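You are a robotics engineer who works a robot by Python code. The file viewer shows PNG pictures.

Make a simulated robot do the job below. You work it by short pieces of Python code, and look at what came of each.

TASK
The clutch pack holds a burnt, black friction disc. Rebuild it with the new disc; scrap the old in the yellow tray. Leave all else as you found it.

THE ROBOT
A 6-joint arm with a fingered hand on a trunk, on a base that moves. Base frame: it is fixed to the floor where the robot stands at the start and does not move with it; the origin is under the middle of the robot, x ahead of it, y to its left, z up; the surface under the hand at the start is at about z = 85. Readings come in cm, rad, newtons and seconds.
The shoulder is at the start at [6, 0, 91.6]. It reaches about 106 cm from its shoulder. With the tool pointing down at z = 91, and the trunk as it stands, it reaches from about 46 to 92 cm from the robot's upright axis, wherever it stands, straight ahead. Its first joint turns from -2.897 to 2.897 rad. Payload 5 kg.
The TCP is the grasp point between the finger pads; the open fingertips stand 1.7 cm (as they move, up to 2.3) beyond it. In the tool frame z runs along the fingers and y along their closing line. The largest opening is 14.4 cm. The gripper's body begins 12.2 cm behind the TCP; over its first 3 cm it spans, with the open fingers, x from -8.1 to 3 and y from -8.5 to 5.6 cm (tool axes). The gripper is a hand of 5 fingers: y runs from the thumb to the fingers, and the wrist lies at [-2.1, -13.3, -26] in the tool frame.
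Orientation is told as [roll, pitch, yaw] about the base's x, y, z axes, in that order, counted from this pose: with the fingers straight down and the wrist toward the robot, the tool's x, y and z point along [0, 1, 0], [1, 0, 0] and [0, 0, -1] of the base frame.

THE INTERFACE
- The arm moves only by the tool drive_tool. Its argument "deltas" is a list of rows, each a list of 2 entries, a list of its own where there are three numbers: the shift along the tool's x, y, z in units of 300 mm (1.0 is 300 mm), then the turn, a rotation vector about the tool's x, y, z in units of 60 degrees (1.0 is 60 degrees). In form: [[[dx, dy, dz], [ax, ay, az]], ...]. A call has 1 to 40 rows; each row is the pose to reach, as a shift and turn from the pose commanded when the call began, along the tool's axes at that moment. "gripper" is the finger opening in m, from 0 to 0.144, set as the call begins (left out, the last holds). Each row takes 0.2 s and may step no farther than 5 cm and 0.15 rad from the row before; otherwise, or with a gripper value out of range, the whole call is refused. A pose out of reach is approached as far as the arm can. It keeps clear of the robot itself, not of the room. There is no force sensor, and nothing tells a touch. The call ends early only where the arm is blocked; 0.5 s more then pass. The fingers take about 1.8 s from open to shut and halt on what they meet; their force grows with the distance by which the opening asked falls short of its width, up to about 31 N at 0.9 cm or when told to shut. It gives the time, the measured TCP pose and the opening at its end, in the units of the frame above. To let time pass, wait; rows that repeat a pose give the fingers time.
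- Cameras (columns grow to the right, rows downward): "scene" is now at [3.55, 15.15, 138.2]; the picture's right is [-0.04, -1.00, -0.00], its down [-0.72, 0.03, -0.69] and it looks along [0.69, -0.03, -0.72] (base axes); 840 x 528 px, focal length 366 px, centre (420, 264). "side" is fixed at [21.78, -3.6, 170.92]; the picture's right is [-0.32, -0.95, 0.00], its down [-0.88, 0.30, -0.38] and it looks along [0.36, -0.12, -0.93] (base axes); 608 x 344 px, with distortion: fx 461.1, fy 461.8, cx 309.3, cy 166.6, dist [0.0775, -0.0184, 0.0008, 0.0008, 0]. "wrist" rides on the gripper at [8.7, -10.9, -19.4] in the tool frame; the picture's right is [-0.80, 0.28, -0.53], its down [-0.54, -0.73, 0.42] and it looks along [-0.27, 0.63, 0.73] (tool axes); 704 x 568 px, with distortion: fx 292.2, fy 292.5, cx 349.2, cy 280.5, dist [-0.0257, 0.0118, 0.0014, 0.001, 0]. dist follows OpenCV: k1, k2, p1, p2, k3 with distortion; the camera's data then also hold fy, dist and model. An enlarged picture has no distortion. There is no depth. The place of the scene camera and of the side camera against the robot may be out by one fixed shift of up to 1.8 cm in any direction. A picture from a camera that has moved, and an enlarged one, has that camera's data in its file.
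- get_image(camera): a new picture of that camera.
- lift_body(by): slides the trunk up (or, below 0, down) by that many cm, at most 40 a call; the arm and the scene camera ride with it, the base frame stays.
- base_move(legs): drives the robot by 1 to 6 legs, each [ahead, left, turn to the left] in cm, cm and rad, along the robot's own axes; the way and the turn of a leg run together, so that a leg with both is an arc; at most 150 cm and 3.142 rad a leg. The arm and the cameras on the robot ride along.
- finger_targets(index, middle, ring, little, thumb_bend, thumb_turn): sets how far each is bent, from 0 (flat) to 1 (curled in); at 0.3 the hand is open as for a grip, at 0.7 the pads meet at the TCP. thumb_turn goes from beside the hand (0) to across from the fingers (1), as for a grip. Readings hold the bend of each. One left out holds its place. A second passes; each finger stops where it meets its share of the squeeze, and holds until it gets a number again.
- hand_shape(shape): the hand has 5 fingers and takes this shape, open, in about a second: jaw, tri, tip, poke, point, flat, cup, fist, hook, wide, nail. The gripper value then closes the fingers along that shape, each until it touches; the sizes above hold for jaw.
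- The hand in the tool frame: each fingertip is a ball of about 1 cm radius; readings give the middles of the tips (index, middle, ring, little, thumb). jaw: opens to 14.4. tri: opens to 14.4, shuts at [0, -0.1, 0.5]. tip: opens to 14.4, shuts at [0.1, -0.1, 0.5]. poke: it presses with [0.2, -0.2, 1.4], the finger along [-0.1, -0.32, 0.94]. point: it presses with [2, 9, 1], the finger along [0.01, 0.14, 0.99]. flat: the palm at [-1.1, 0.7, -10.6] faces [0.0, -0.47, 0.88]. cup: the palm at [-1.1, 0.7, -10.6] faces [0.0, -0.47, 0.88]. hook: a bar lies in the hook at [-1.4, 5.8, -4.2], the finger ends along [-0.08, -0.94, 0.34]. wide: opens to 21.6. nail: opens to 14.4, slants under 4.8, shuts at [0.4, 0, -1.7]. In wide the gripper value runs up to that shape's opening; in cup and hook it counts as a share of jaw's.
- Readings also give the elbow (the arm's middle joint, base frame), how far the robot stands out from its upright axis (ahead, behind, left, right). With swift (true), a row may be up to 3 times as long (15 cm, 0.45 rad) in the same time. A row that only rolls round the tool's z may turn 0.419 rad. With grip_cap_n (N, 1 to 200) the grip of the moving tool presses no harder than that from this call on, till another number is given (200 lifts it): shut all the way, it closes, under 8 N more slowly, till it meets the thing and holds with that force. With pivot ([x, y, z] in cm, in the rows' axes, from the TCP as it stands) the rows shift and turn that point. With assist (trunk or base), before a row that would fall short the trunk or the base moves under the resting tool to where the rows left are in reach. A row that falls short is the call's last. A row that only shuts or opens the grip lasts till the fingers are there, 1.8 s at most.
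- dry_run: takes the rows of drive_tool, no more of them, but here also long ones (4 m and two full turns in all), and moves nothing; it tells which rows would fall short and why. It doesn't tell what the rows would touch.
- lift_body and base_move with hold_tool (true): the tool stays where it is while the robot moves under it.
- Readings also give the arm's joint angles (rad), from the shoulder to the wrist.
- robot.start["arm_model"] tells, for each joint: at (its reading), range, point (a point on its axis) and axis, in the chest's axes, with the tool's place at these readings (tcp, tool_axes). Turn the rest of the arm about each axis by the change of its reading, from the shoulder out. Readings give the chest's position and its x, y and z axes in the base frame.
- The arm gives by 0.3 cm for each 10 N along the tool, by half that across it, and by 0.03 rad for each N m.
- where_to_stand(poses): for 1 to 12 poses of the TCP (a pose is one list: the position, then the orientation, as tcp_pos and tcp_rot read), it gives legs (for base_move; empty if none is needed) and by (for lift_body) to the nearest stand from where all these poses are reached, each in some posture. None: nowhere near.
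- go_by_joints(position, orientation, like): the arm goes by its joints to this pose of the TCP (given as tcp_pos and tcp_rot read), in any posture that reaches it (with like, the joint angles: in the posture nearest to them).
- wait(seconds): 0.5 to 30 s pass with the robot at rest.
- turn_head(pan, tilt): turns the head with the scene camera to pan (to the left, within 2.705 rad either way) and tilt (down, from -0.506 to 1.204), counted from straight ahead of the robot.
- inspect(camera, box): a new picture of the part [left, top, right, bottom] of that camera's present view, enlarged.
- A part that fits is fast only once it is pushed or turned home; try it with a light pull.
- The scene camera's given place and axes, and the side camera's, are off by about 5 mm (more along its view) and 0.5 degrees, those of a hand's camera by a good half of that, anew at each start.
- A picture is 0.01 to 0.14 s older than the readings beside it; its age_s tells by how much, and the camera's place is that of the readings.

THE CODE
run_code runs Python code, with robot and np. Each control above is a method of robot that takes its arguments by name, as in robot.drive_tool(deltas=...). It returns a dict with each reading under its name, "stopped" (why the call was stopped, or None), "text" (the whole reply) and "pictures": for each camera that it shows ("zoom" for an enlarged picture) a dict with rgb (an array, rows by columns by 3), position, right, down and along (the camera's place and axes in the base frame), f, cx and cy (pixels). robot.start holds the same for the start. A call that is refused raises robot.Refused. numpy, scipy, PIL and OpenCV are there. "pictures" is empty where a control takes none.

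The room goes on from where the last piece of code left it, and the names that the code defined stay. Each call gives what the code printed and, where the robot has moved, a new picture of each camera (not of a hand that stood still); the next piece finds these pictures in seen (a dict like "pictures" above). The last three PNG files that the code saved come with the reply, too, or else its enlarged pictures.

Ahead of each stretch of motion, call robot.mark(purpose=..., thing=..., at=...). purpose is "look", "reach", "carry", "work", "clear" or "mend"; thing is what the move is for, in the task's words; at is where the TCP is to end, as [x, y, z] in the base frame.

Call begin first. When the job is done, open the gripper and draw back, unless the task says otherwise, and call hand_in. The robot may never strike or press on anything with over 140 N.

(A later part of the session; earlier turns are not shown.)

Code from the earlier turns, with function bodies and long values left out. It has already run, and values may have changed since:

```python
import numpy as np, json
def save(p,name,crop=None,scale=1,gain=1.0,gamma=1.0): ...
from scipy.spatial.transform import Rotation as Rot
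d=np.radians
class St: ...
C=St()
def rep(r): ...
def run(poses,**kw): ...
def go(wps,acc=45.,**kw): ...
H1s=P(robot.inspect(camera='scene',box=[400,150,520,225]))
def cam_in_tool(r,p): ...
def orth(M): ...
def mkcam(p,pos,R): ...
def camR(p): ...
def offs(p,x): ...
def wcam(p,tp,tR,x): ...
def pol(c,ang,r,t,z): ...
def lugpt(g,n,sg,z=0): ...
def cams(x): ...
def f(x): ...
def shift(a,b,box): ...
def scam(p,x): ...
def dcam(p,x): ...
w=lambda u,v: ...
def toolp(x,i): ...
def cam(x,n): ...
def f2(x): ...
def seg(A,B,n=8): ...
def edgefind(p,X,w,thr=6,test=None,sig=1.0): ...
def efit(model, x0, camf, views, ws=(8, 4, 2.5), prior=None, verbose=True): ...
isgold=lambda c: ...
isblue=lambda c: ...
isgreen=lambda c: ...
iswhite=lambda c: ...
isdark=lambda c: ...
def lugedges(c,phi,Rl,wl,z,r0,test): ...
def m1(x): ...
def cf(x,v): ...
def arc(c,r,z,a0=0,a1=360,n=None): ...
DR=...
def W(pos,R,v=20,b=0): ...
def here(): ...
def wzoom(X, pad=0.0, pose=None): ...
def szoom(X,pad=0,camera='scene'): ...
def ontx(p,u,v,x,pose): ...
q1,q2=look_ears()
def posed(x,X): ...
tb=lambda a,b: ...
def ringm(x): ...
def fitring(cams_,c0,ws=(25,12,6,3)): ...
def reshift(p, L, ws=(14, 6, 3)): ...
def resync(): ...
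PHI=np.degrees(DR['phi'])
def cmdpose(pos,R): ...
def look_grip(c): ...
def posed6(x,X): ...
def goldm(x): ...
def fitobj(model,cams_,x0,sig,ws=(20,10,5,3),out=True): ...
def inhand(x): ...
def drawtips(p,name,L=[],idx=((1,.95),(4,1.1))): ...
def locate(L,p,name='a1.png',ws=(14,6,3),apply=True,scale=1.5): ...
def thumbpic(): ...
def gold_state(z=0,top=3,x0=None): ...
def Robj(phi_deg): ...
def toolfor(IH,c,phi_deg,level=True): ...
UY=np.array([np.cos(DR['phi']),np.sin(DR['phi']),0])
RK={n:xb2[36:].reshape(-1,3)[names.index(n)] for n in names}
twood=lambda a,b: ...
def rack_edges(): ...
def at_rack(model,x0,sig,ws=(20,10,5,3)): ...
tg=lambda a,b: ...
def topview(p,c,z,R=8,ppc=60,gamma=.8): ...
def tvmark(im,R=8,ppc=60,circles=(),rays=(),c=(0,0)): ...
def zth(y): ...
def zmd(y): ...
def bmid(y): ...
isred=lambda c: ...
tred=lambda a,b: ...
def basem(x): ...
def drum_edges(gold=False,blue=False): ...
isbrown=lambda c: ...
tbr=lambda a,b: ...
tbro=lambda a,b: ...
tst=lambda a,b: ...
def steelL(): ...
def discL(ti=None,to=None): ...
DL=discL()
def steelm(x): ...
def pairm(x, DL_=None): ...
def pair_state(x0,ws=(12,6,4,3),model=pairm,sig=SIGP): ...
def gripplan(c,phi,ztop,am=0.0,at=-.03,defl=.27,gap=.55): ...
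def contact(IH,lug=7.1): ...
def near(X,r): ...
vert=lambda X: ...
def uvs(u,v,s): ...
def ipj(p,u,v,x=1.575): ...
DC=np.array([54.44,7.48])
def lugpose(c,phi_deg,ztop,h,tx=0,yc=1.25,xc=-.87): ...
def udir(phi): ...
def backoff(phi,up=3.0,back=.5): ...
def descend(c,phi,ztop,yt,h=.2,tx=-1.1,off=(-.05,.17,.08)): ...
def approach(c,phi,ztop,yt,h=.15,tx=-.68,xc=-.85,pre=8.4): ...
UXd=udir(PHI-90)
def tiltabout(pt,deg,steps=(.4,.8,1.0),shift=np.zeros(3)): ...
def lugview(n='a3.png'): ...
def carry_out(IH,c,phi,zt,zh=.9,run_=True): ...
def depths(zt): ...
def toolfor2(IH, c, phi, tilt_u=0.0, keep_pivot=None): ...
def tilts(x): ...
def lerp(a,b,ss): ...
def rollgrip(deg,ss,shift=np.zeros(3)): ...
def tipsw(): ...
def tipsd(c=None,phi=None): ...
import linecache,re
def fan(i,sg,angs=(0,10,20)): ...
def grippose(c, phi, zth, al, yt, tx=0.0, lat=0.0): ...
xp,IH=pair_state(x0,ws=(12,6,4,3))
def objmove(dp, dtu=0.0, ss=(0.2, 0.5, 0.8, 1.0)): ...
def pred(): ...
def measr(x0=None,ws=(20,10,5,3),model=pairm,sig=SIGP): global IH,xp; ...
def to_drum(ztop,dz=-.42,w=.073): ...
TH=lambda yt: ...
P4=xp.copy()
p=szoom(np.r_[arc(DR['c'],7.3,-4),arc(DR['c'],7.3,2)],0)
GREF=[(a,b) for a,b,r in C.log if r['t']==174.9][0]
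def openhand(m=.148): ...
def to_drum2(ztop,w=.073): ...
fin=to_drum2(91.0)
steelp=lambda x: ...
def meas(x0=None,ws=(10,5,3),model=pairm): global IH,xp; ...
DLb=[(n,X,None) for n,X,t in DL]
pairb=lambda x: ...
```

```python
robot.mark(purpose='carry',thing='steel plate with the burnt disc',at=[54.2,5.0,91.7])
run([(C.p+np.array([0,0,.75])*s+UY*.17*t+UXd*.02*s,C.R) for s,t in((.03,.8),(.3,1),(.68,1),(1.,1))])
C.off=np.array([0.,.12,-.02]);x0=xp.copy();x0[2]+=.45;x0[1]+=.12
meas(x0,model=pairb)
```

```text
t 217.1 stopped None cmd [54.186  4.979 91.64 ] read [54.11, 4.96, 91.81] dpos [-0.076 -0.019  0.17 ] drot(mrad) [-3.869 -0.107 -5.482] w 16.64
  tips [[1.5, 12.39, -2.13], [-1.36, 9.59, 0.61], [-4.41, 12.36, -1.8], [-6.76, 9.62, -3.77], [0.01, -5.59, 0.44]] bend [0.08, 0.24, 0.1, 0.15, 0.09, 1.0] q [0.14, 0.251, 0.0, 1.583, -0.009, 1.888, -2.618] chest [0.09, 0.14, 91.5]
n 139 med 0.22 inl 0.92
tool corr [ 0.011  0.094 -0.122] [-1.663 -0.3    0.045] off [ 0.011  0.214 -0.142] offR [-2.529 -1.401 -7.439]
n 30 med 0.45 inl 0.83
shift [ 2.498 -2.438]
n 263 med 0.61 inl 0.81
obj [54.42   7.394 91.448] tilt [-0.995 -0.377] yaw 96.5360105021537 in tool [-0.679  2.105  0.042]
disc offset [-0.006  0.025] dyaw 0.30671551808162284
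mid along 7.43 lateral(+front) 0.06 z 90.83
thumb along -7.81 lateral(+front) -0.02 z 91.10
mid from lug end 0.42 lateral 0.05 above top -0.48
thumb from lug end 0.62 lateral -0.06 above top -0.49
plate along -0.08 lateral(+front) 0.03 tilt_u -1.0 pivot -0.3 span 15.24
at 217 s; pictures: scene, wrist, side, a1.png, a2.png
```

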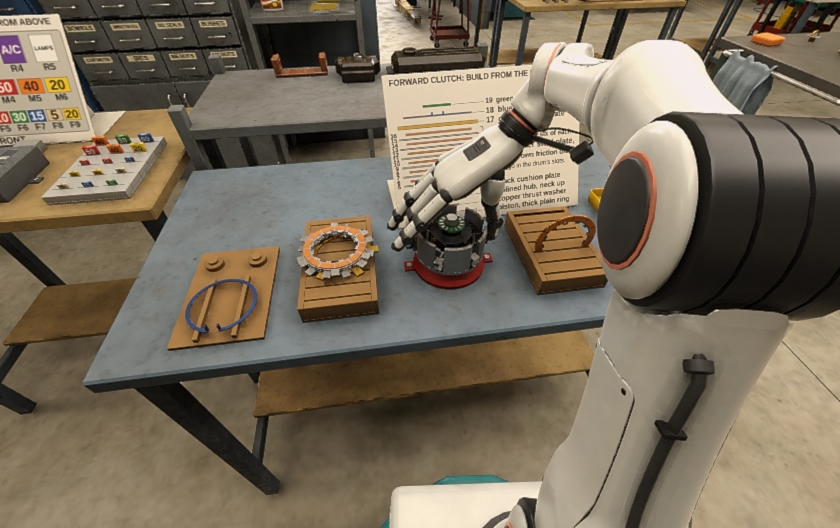

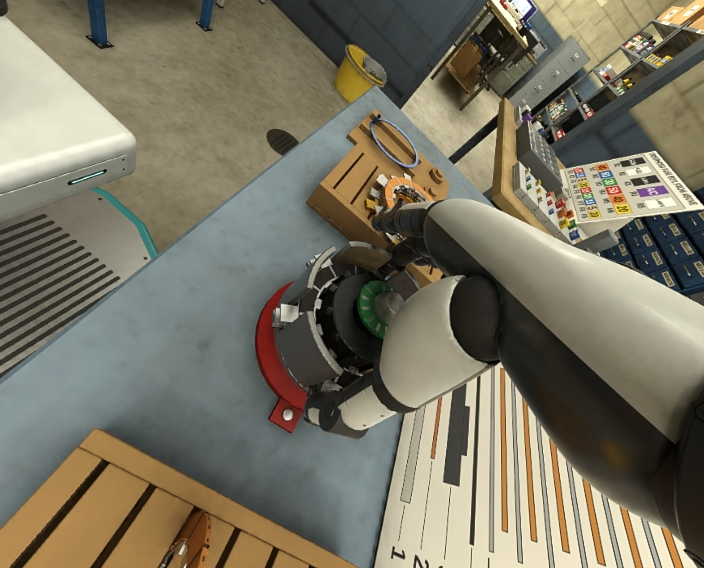

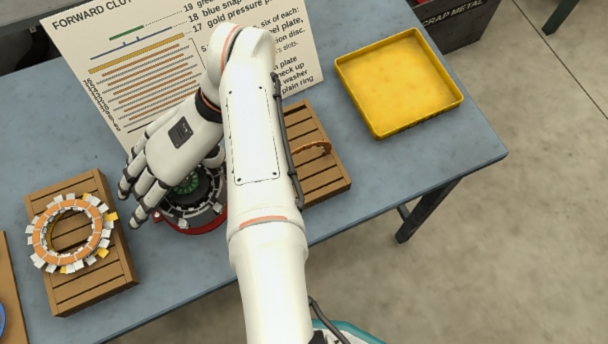

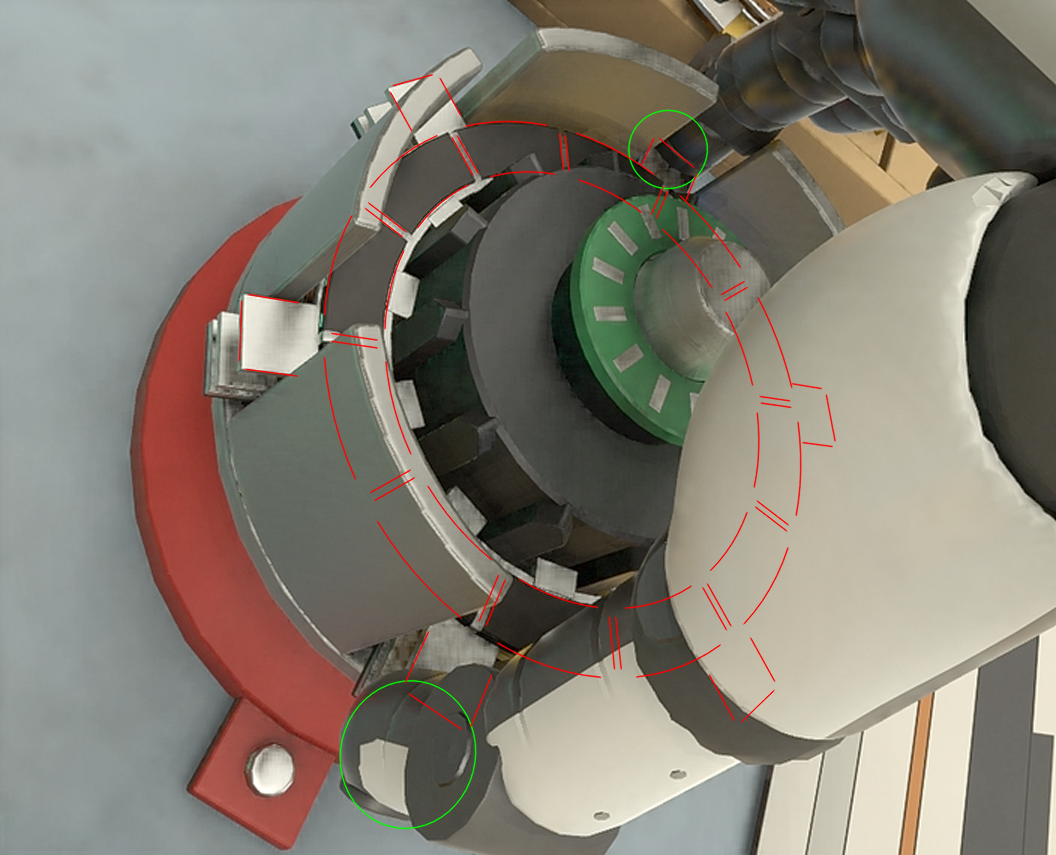

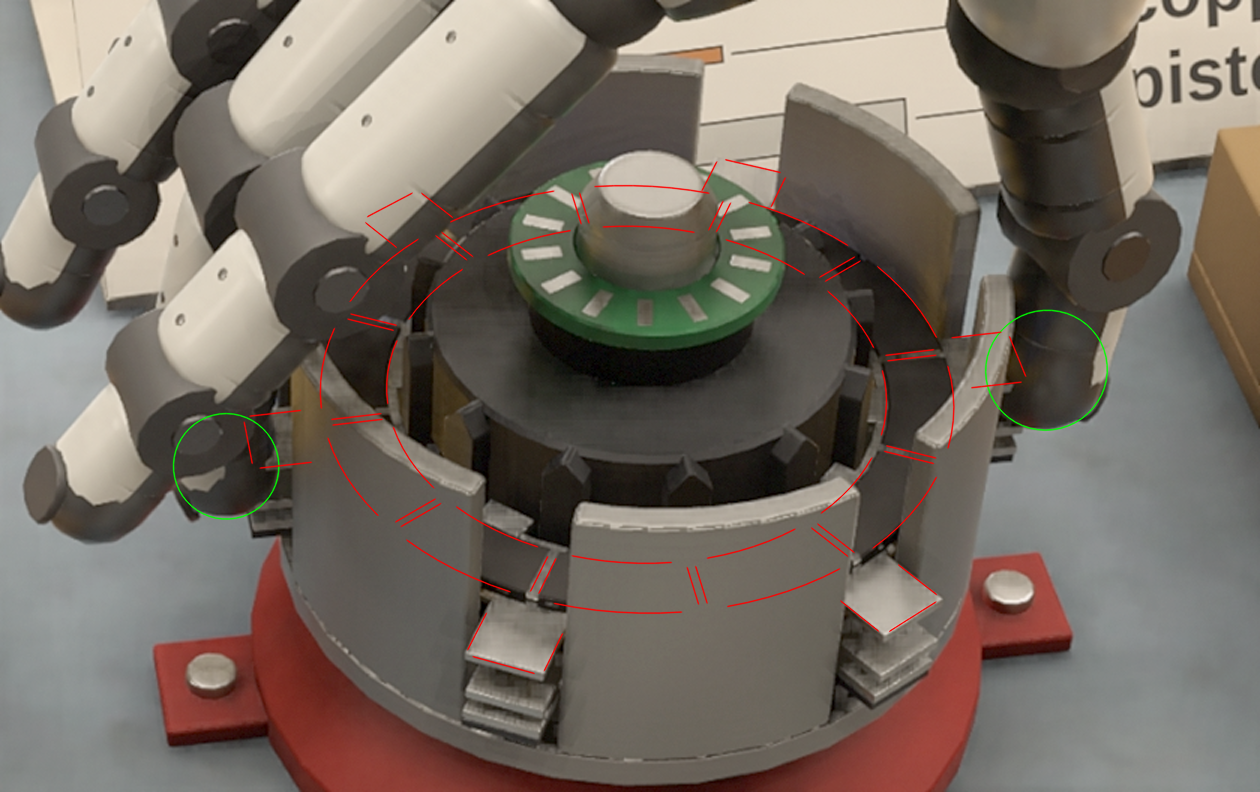

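```python
run(objmove([0.01,0.07,1.1],0.6))
meas(pred(),model=pairb)
```

```text
t 218.3 stopped None cmd [54.196  5.049 92.717] read [54.12, 5.16, 92.92] dpos [-0.076  0.111  0.203] drot(mrad) [-4.077 -1.094  0.52 ] w 16.77
  tips [[1.5, 12.39, -2.13], [-1.46, 9.54, 0.7], [-4.41, 12.36, -1.8], [-6.76, 9.62, -3.77], [-0.04, -5.64, 0.44]] bend [0.08, 0.25, 0.1, 0.15, 0.08, 1.0] q [0.141, 0.25, 0.0, 1.562, -0.021, 1.927, -2.632] chest [0.08, 0.14, 91.51]
n 155 med 0.35 inl 0.91
tool corr [-0.047 -0.135  0.22 ] [2.387 3.371 0.011] off [-0.036  0.079  0.078] offR [ 1.306  1.282 -1.473]
n 38 med 0.72 inl 0.95
shift [ 4.447 -1.671]
n 371 med 0.47 inl 0.92
obj [54.397  7.404 92.52 ] tilt [ 0.678 -5.587] yaw 96.75601182627662 in tool [-0.72   2.169  0.298]
disc offset [-0.006  0.   ] dyaw 0.027667479524705437
mid along 7.34 lateral(+front) 0.05 z 92.18
thumb along -7.91 lateral(+front) -0.06 z 92.31
mid from lug end 0.31 lateral 0.02 above top -0.34
thumb from lug end 0.74 lateral -0.08 above top -0.21
plate along -0.07 lateral(+front) 0.05 tilt_u 0.0 pivot -5.6 span 15.25
at 218 s; pictures: scene, wrist, side, a1.png, a2.png
```

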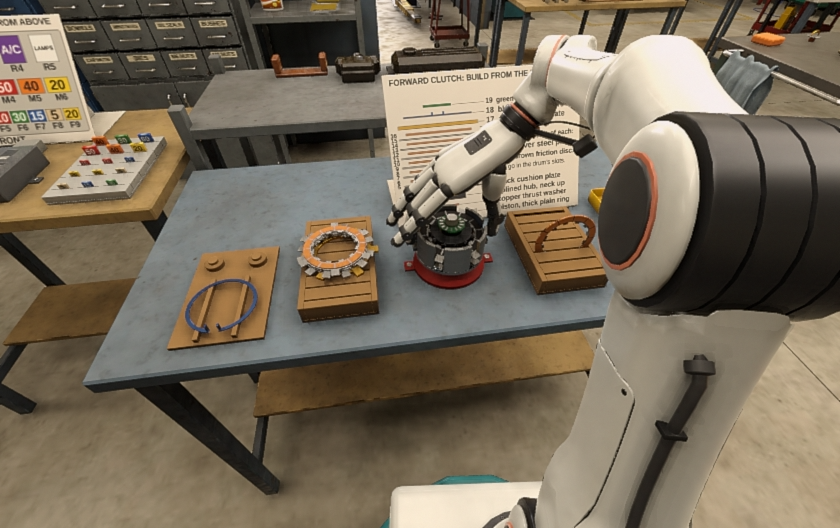

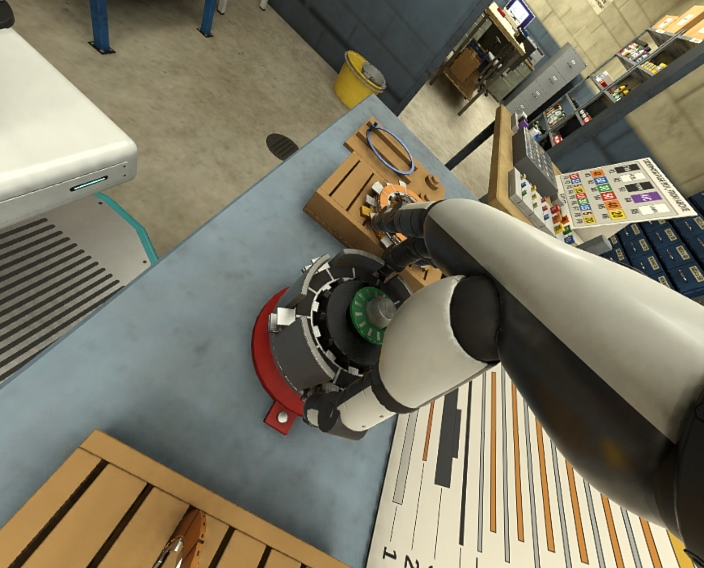

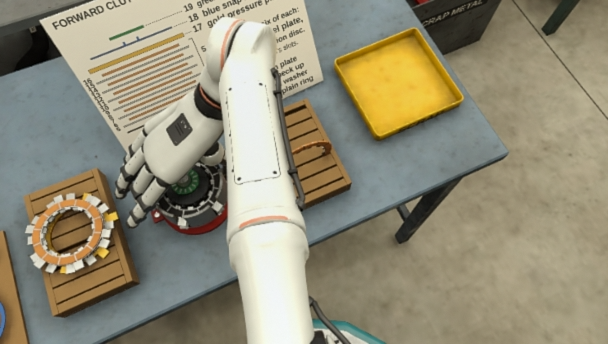

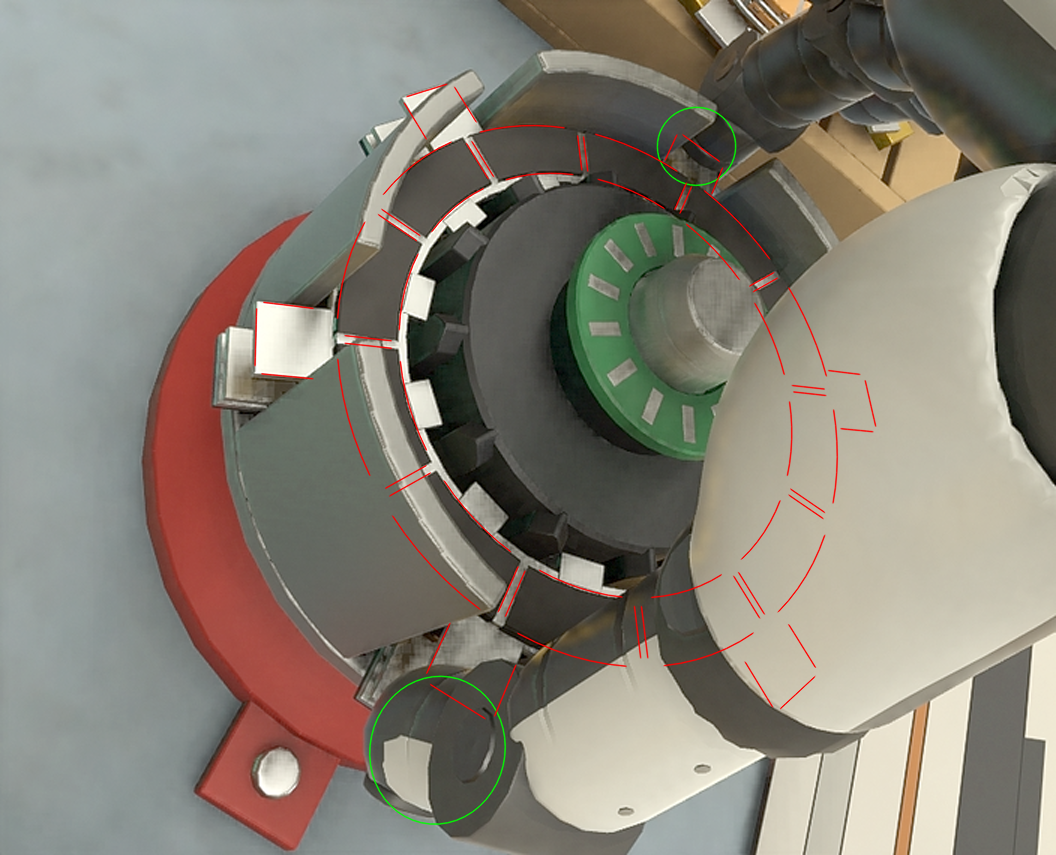

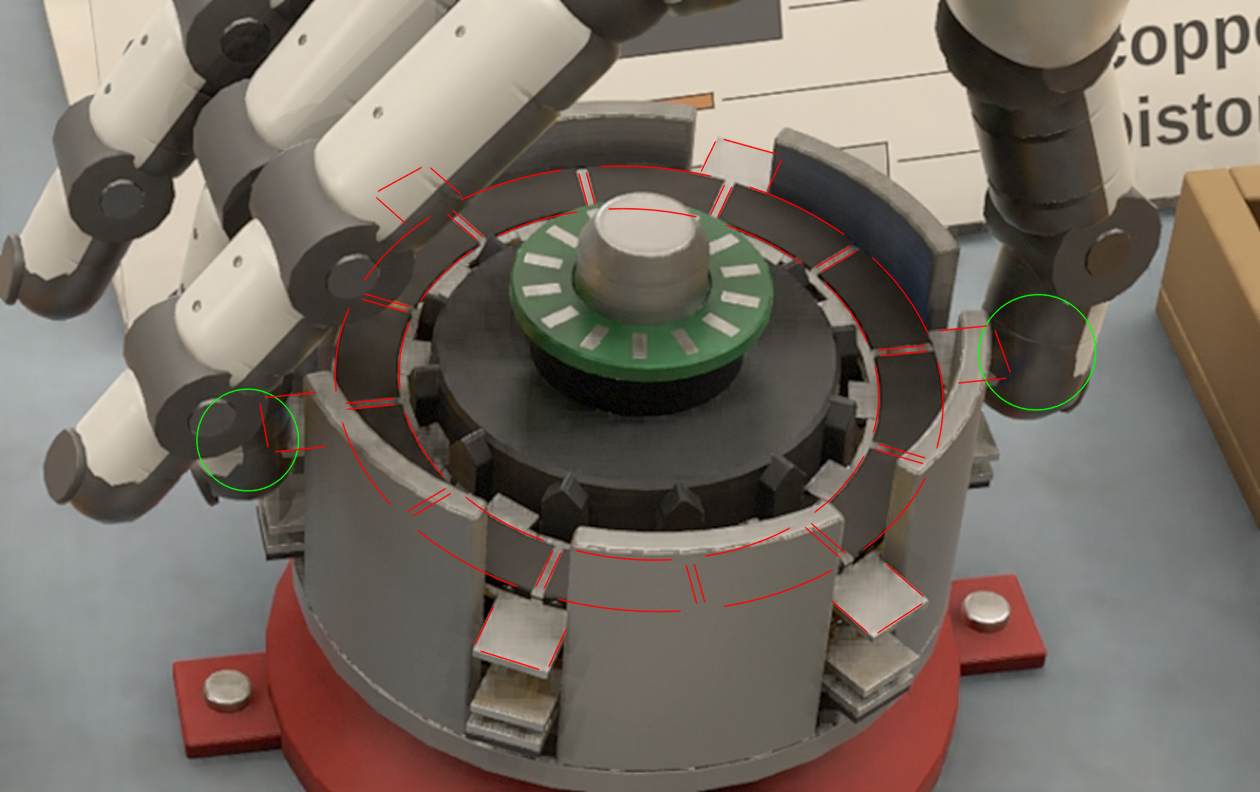

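```python
run(objmove([0.07,0.07,0.8],0.,ss=(.3,.6,.85,1.)))
meas(pred(),model=pairb)
```

```text
t 219.9 stopped None cmd [54.266  5.119 93.517] read [54.11, 5.18, 93.71] dpos [-0.156  0.061  0.193] drot(mrad) [-4.294 -0.122  2.524] w 16.78
  tips [[1.5, 12.39, -2.13], [-1.46, 9.54, 0.7], [-4.41, 12.36, -1.8], [-6.76, 9.62, -3.77], [0.15, -5.62, 0.45]] bend [0.08, 0.25, 0.1, 0.15, 0.08, 1.0] q [0.14, 0.248, 0.0, 1.545, -0.031, 1.948, -2.632] chest [0.09, 0.13, 91.51]
n 166 med 0.33 inl 0.89
tool corr [-0.008 -0.019  0.009] [ 2.934  1.225 -0.003] off [-0.043  0.06   0.087] offR [1.639 0.102 0.519]
n 51 med 0.39 inl 0.98
shift [ 4.07  -1.484]
n 470 med 0.52 inl 0.92
obj [54.461  7.466 93.31 ] tilt [ 0.25  -3.088] yaw 96.83920310374752 in tool [-0.727  2.178  0.318]
disc offset [ 0.001 -0.007] dyaw -0.04372296222343346
mid along 7.38 lateral(+front) 0.01 z 92.99
thumb along -7.86 lateral(+front) 0.05 z 93.11
mid from lug end 0.30 lateral 0.02 above top -0.30
thumb from lug end 0.74 lateral 0.11 above top -0.21
plate along -0.02 lateral(+front) -0.02 tilt_u -0.1 pivot -3.1 span 15.25
at 220 s; pictures: scene, wrist, side, a1.png, a2.png
```

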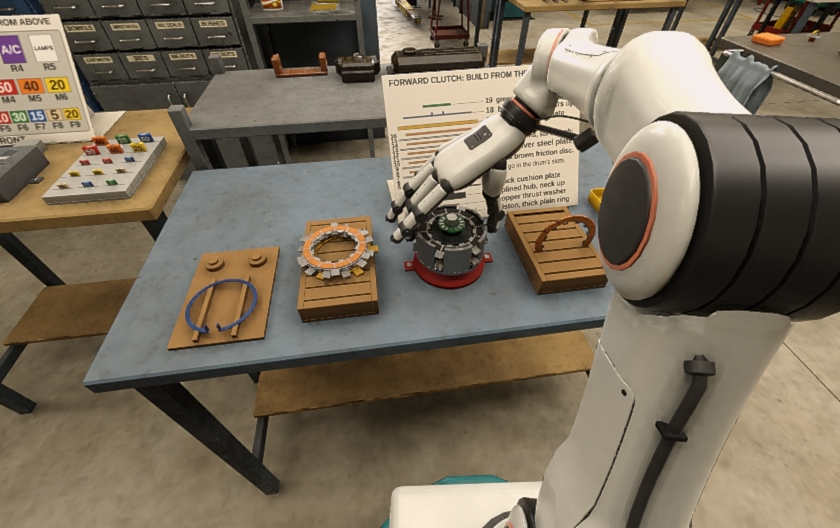

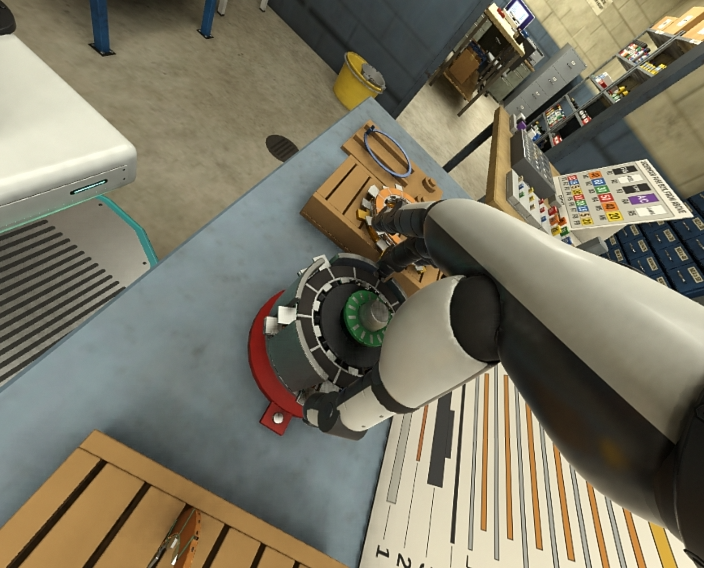

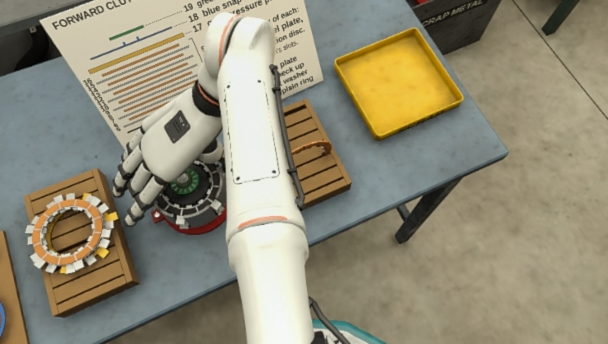

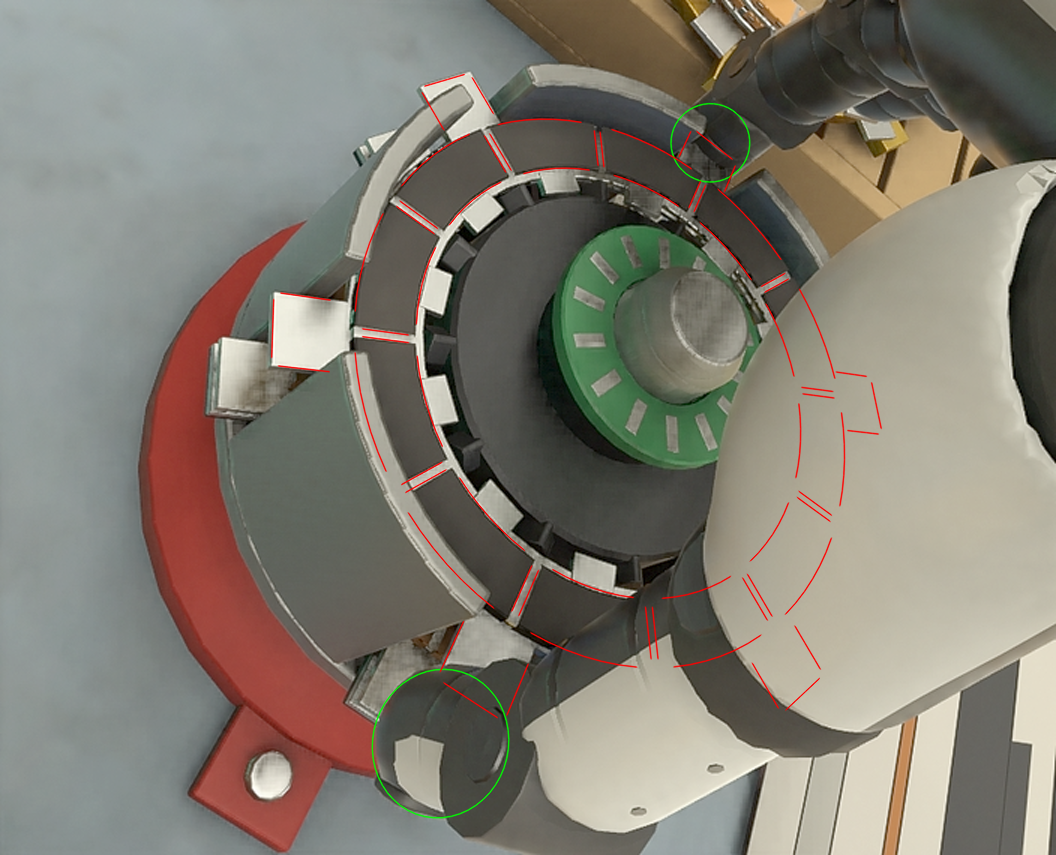

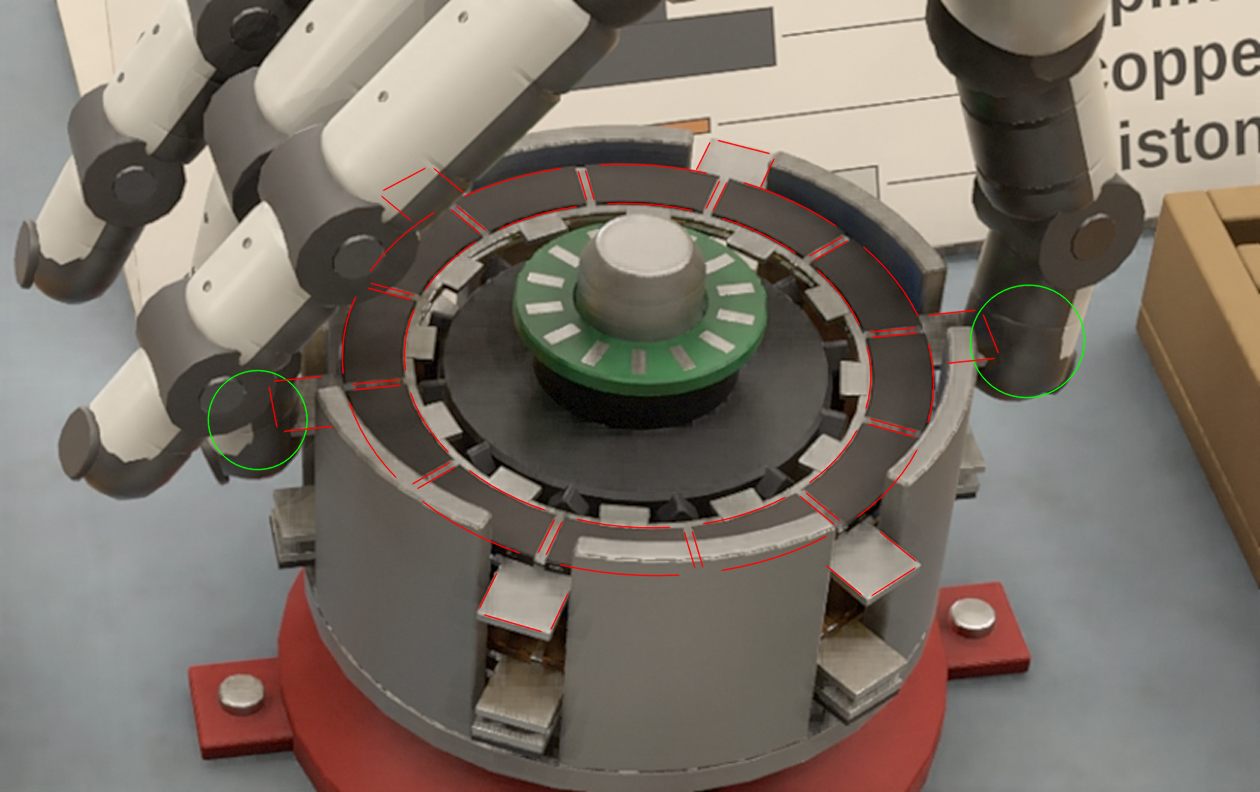

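```python
run(objmove([0.0,0.03,3.0],0.,ss=(.06,.16,.3,.48,.7,.9,1.)))
meas(pred(),model=pairb)
```

```text
t 221.7 stopped None cmd [54.266  5.149 96.517] read [54.18, 5.25, 96.64] dpos [-0.086  0.101  0.123] drot(mrad) [-4.294 -0.122  2.524] w 16.75
  tips [[1.5, 12.39, -2.13], [-1.56, 9.4, 0.69], [-4.41, 12.36, -1.8], [-6.76, 9.62, -3.77], [0.15, -5.62, 0.45]] bend [0.08, 0.25, 0.1, 0.15, 0.08, 1.0] q [0.14, 0.241, 0.0, 1.48, -0.075, 2.033, -2.637] chest [0.09, 0.13, 91.5]
n 168 med 0.28 inl 0.92
tool corr [ 0.119 -0.011 -0.052] [ 1.125  2.734 -0.017] off [0.076 0.048 0.035] offR [-0.169  1.612  0.507]
n 57 med 0.43 inl 0.88
shift [ 3.267 -1.21 ]
n 502 med 0.44 inl 0.94
obj [54.582  7.421 96.322] tilt [ 0.257 -3.125] yaw 96.80403079072731 in tool [-0.716  2.116  0.249]
disc offset [-0.009  0.003] dyaw 0.08054906607567422
mid along 7.26 lateral(+front) -0.23 z 95.93
thumb along -7.86 lateral(+front) -0.07 z 96.07
mid from lug end 0.24 lateral -0.09 above top -0.38
thumb from lug end 0.68 lateral 0.10 above top -0.27
plate along -0.08 lateral(+front) -0.13 tilt_u -0.1 pivot -3.1 span 15.12
at 222 s; pictures: scene, wrist, side, a1.png, a2.png
```

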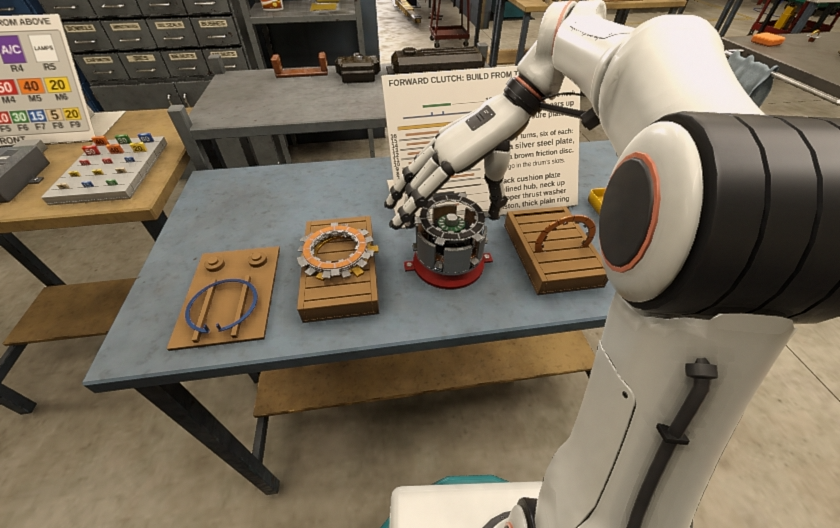

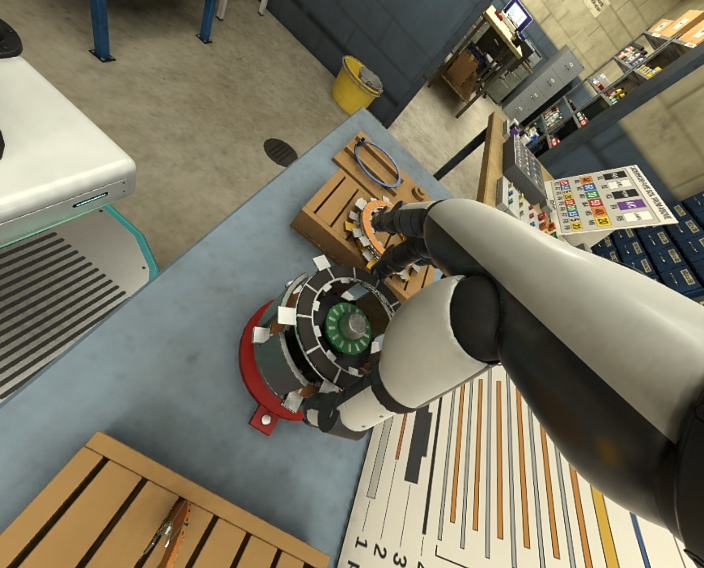

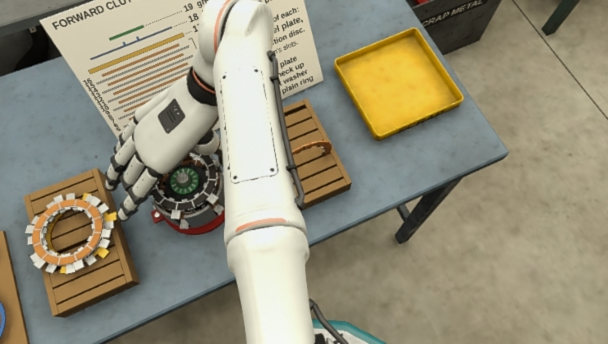

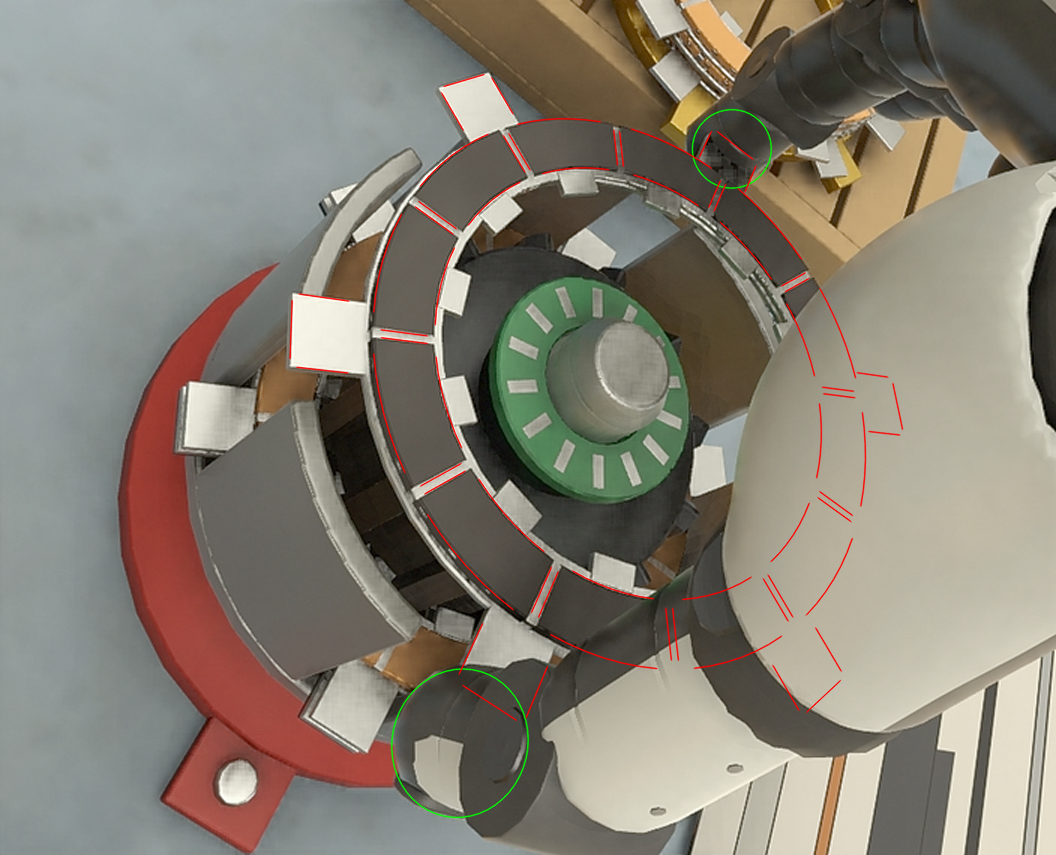

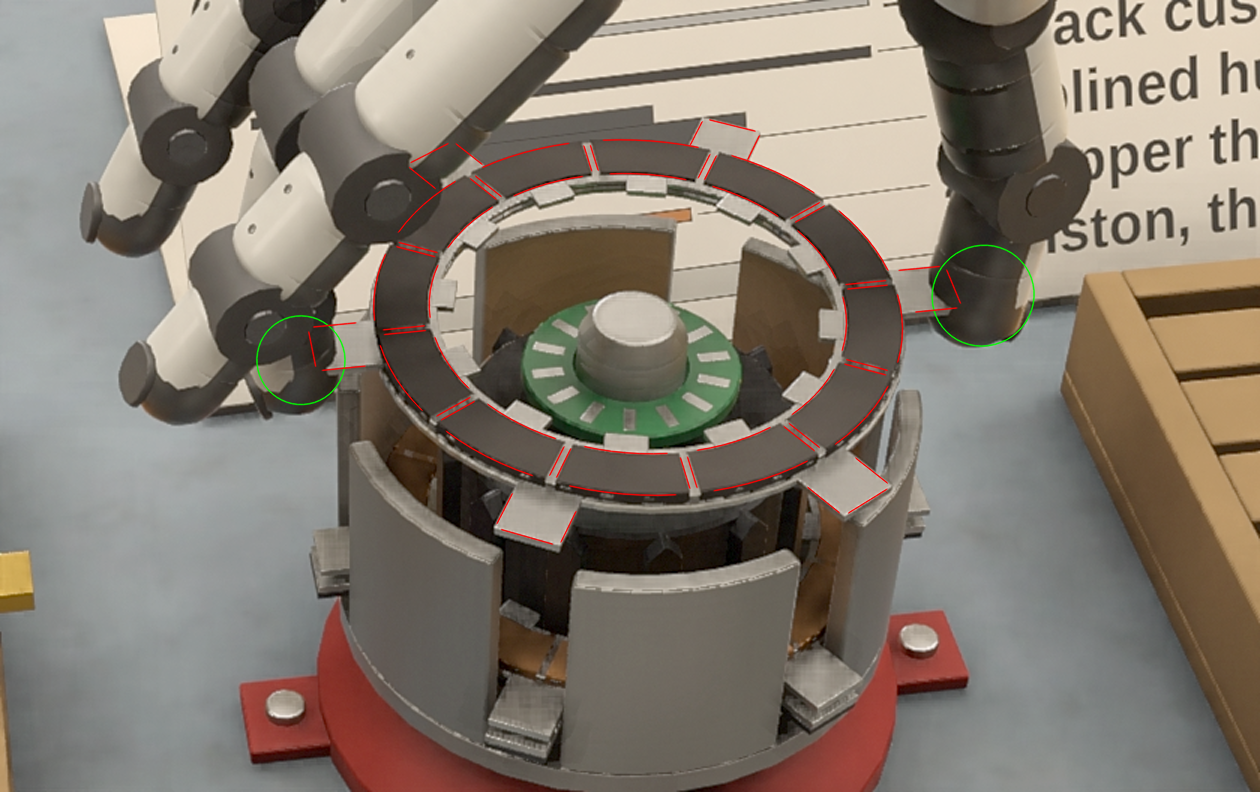

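```python
ph3=98.;c3=np.r_[P4[:2],0]-udir(ph3)*.38+[.05,0,0]
robot.mark(purpose='carry',thing='steel plate with the burnt disc',at=list(map(float,toolfor(IH,[c3[0],c3[1],91.19],ph3)[0])))
IH3=IH
carry_out(IH,c3,ph3,91.19,zh=.8)
C.off=np.array([-.05,.18,.0])
measr(model=pairb)
```

```text
13 every row is in reach
fingertips at the last pose, as now be
t 224.8 stopped None cmd [53.314 26.169 92.209] read [53.12, 26.4, 92.19] dpos [-0.194  0.231 -0.019] drot(mrad) [-1.711  4.307 -0.754] w 16.75
  tips [[1.5, 12.39, -2.13], [-1.56, 9.4, 0.69], [-4.41, 12.36, -1.8], [-6.76, 9.62, -3.77], [0.15, -5.62, 0.45]] bend [0.08, 0.25, 0.1, 0.15, 0.08, 1.0] q [-0.251, 0.314, 0.0, 1.497, 0.154, 1.696, -2.196] chest [0.08, 0.09, 91.52]
n 120 med 0.13 inl 1.0
tool corr [-0.027  0.033 -0.054] [-1.039 -1.166 -0.533] off [-0.077  0.213 -0.054] offR [ 0.257  2.142 -3.282]
n 120 med 0.52 inl 0.86
shift [ 1.427 -0.483]
n 524 med 0.47 inl 0.86
obj [53.444 28.519 92.026] tilt [-0.174  1.187] yaw 97.90181865022238 in tool [-0.707  2.027  0.124]
mid from lug end 0.33 lateral -0.11 above top -0.50
thumb from lug end 0.59 lateral 0.11 above top -0.40
disc [-0.027  0.   ] [-0.098] tilt_u -0.0 pivot 1.2 span 15.12
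[[52.523 35.888 91.527]
 [54.381 20.884 91.632]]
at 225 s; pictures: scene, wrist, side, a1.png, a2.png
```

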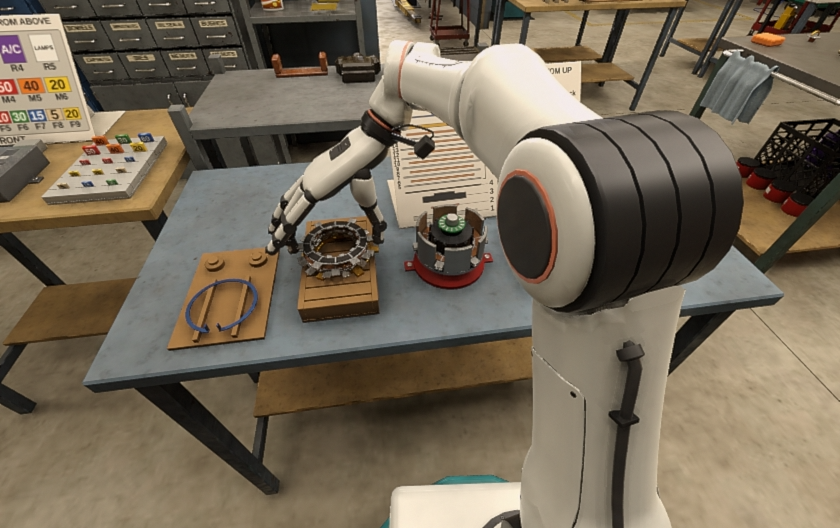

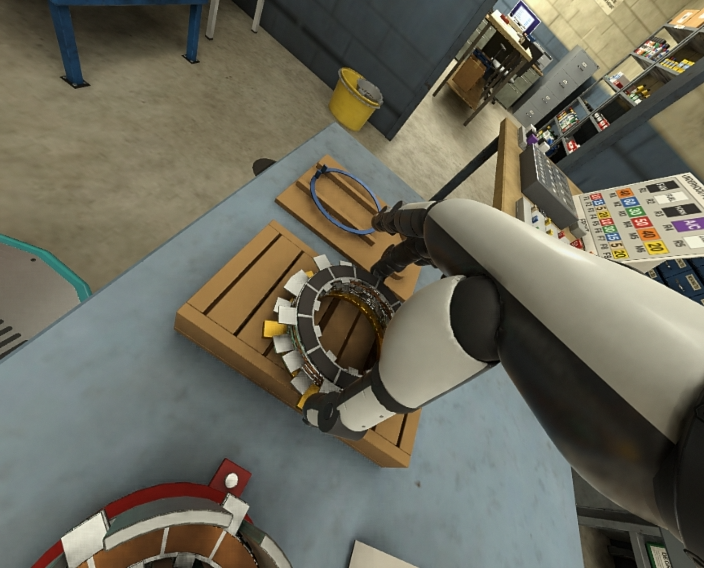

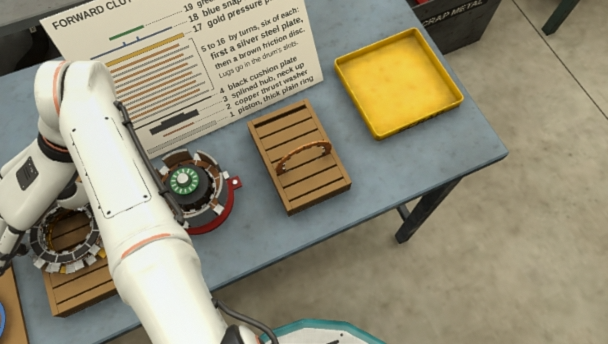

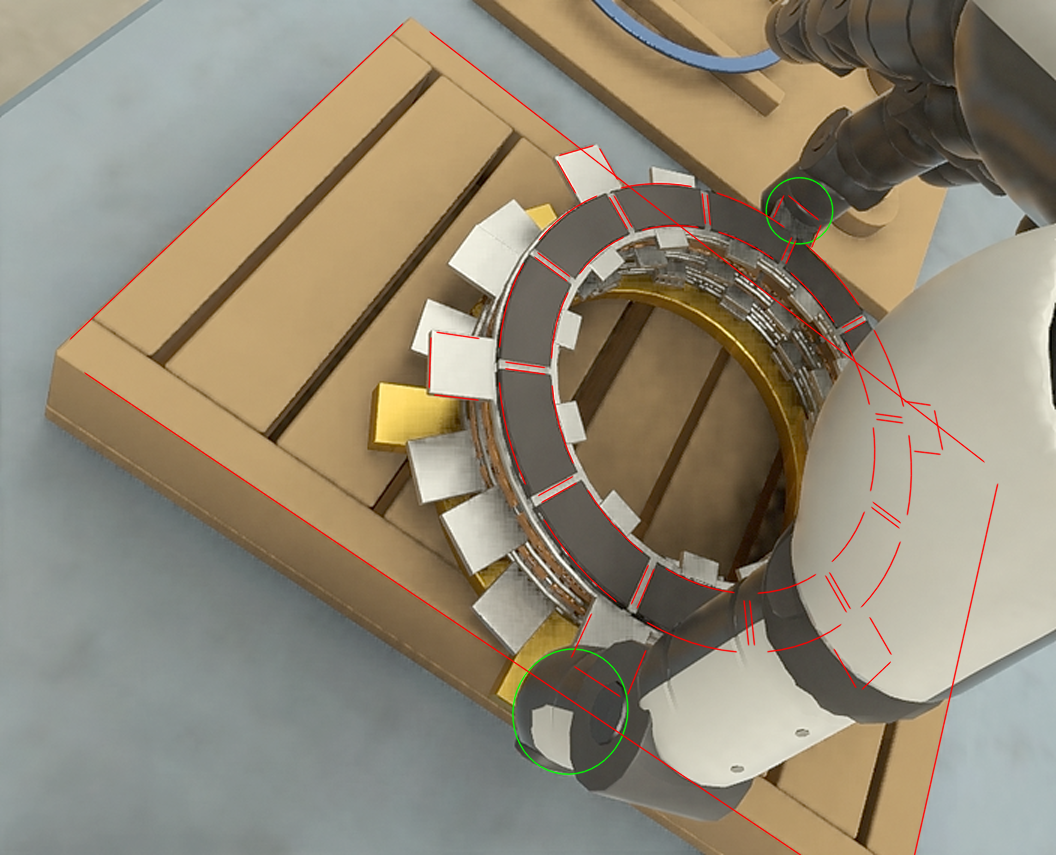

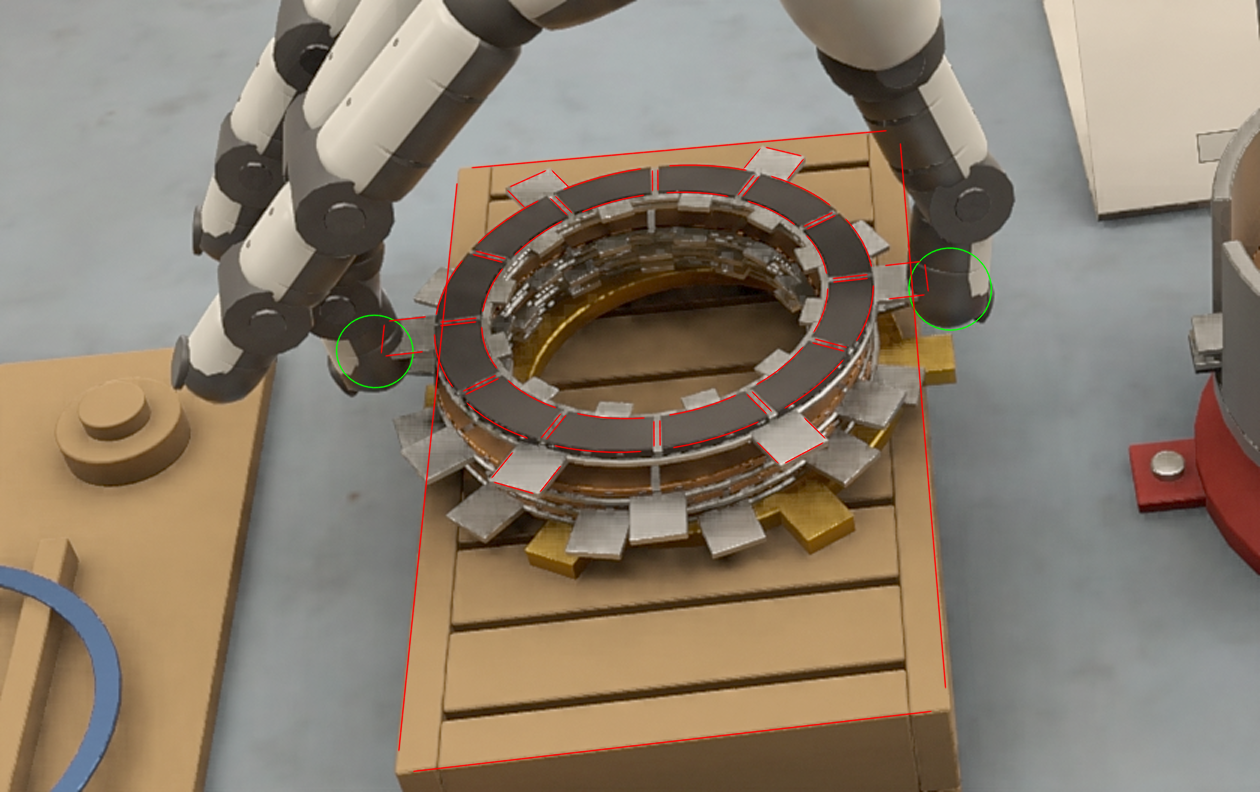

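```python
run(objmove([0.06,-0.06,-0.9],0.,ss=(.25,.6,.88,1.)))
robot.mark(purpose='clear',thing='steel plate with the burnt disc',at=list(map(float,C.p+[0,0,3.5])))
rep(robot.finger_targets(middle=0.175))
backoff(ph3,up=3.6,back=.5)
x0=np.r_[53.46,28.8,91.19,0,0,d(98),0,0,0.0]
measr(x0,ws=(14,8,5,3),model=pairb);P3=xp.copy()
```

```text
t 226.4 stopped None cmd [53.374 26.109 91.309] read [53.25, 26.27, 91.24] dpos [-0.124  0.161 -0.069] drot(mrad) [-1.715  4.305  1.246] w 16.74
  tips [[1.5, 12.39, -2.13], [-1.56, 9.4, 0.69], [-4.41, 12.36, -1.8], [-6.76, 9.62, -3.77], [0.15, -5.62, 0.45]] bend [0.08, 0.25, 0.1, 0.15, 0.08, 1.0] q [-0.25, 0.319, 0.0, 1.511, 0.162, 1.677, -2.203] chest [0.08, 0.09, 91.52]
t 227.5 stopped None cmd [53.374 26.109 91.309] read [53.25, 26.27, 91.25] dpos [-0.124  0.161 -0.059] drot(mrad) [-1.711  4.307 -0.754] w 16.78
  tips [[1.5, 12.39, -2.13], [-1.51, 11.4, -0.07], [-4.41, 12.36, -1.8], [-6.76, 9.62, -3.77], [0.15, -5.62, 0.45]] bend [0.08, 0.17, 0.1, 0.15, 0.12, 1.0] q [-0.25, 0.319, 0.0, 1.511, 0.164, 1.677, -2.203] chest [0.08, 0.09, 91.52]
t 228.7 stopped None cmd [53.443 25.614 94.909] read [53.26, 25.74, 95.03] dpos [-0.183  0.126  0.121] drot(mrad) [ 0.705  2.836 -0.778] w 16.76
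  tips [[1.5, 12.39, -2.13], [-1.51, 11.41, -0.17], [-4.41, 12.36, -1.8], [-6.76, 9.62, -3.77], [0.15, -5.62, 0.45]] bend [0.08, 0.17, 0.1, 0.15, 0.12, 1.0] q [-0.241, 0.302, 0.0, 1.447, 0.117, 1.768, -2.199] chest [0.07, 0.08, 91.52]
n 121 med 0.12 inl 1.0
tool corr [-0.033  0.002  0.044] [-1.249 -1.616 -0.101] off [-0.11   0.215 -0.01 ] offR [ 2.462  0.219 -2.872]
n 131 med 0.46 inl 0.84
shift [ 2.935 -0.751]
n 609 med 0.53 inl 0.87
obj [53.479 28.823 91.154] tilt [-0.212  0.001] yaw 98.09688727845361 in tool [-1.012  2.816  3.749]
mid from lug end 1.44 lateral 0.14 above top 4.06
thumb from lug end 1.46 lateral 0.21 above top 3.18
disc [-0.023 -0.009] [0.019] tilt_u -0.2 pivot 0.0 span 17.12
[[52.139 37.274 95.184]
 [54.481 20.333 94.366]]
at 229 s; pictures: scene, wrist, side, a1.png, a2.png
```

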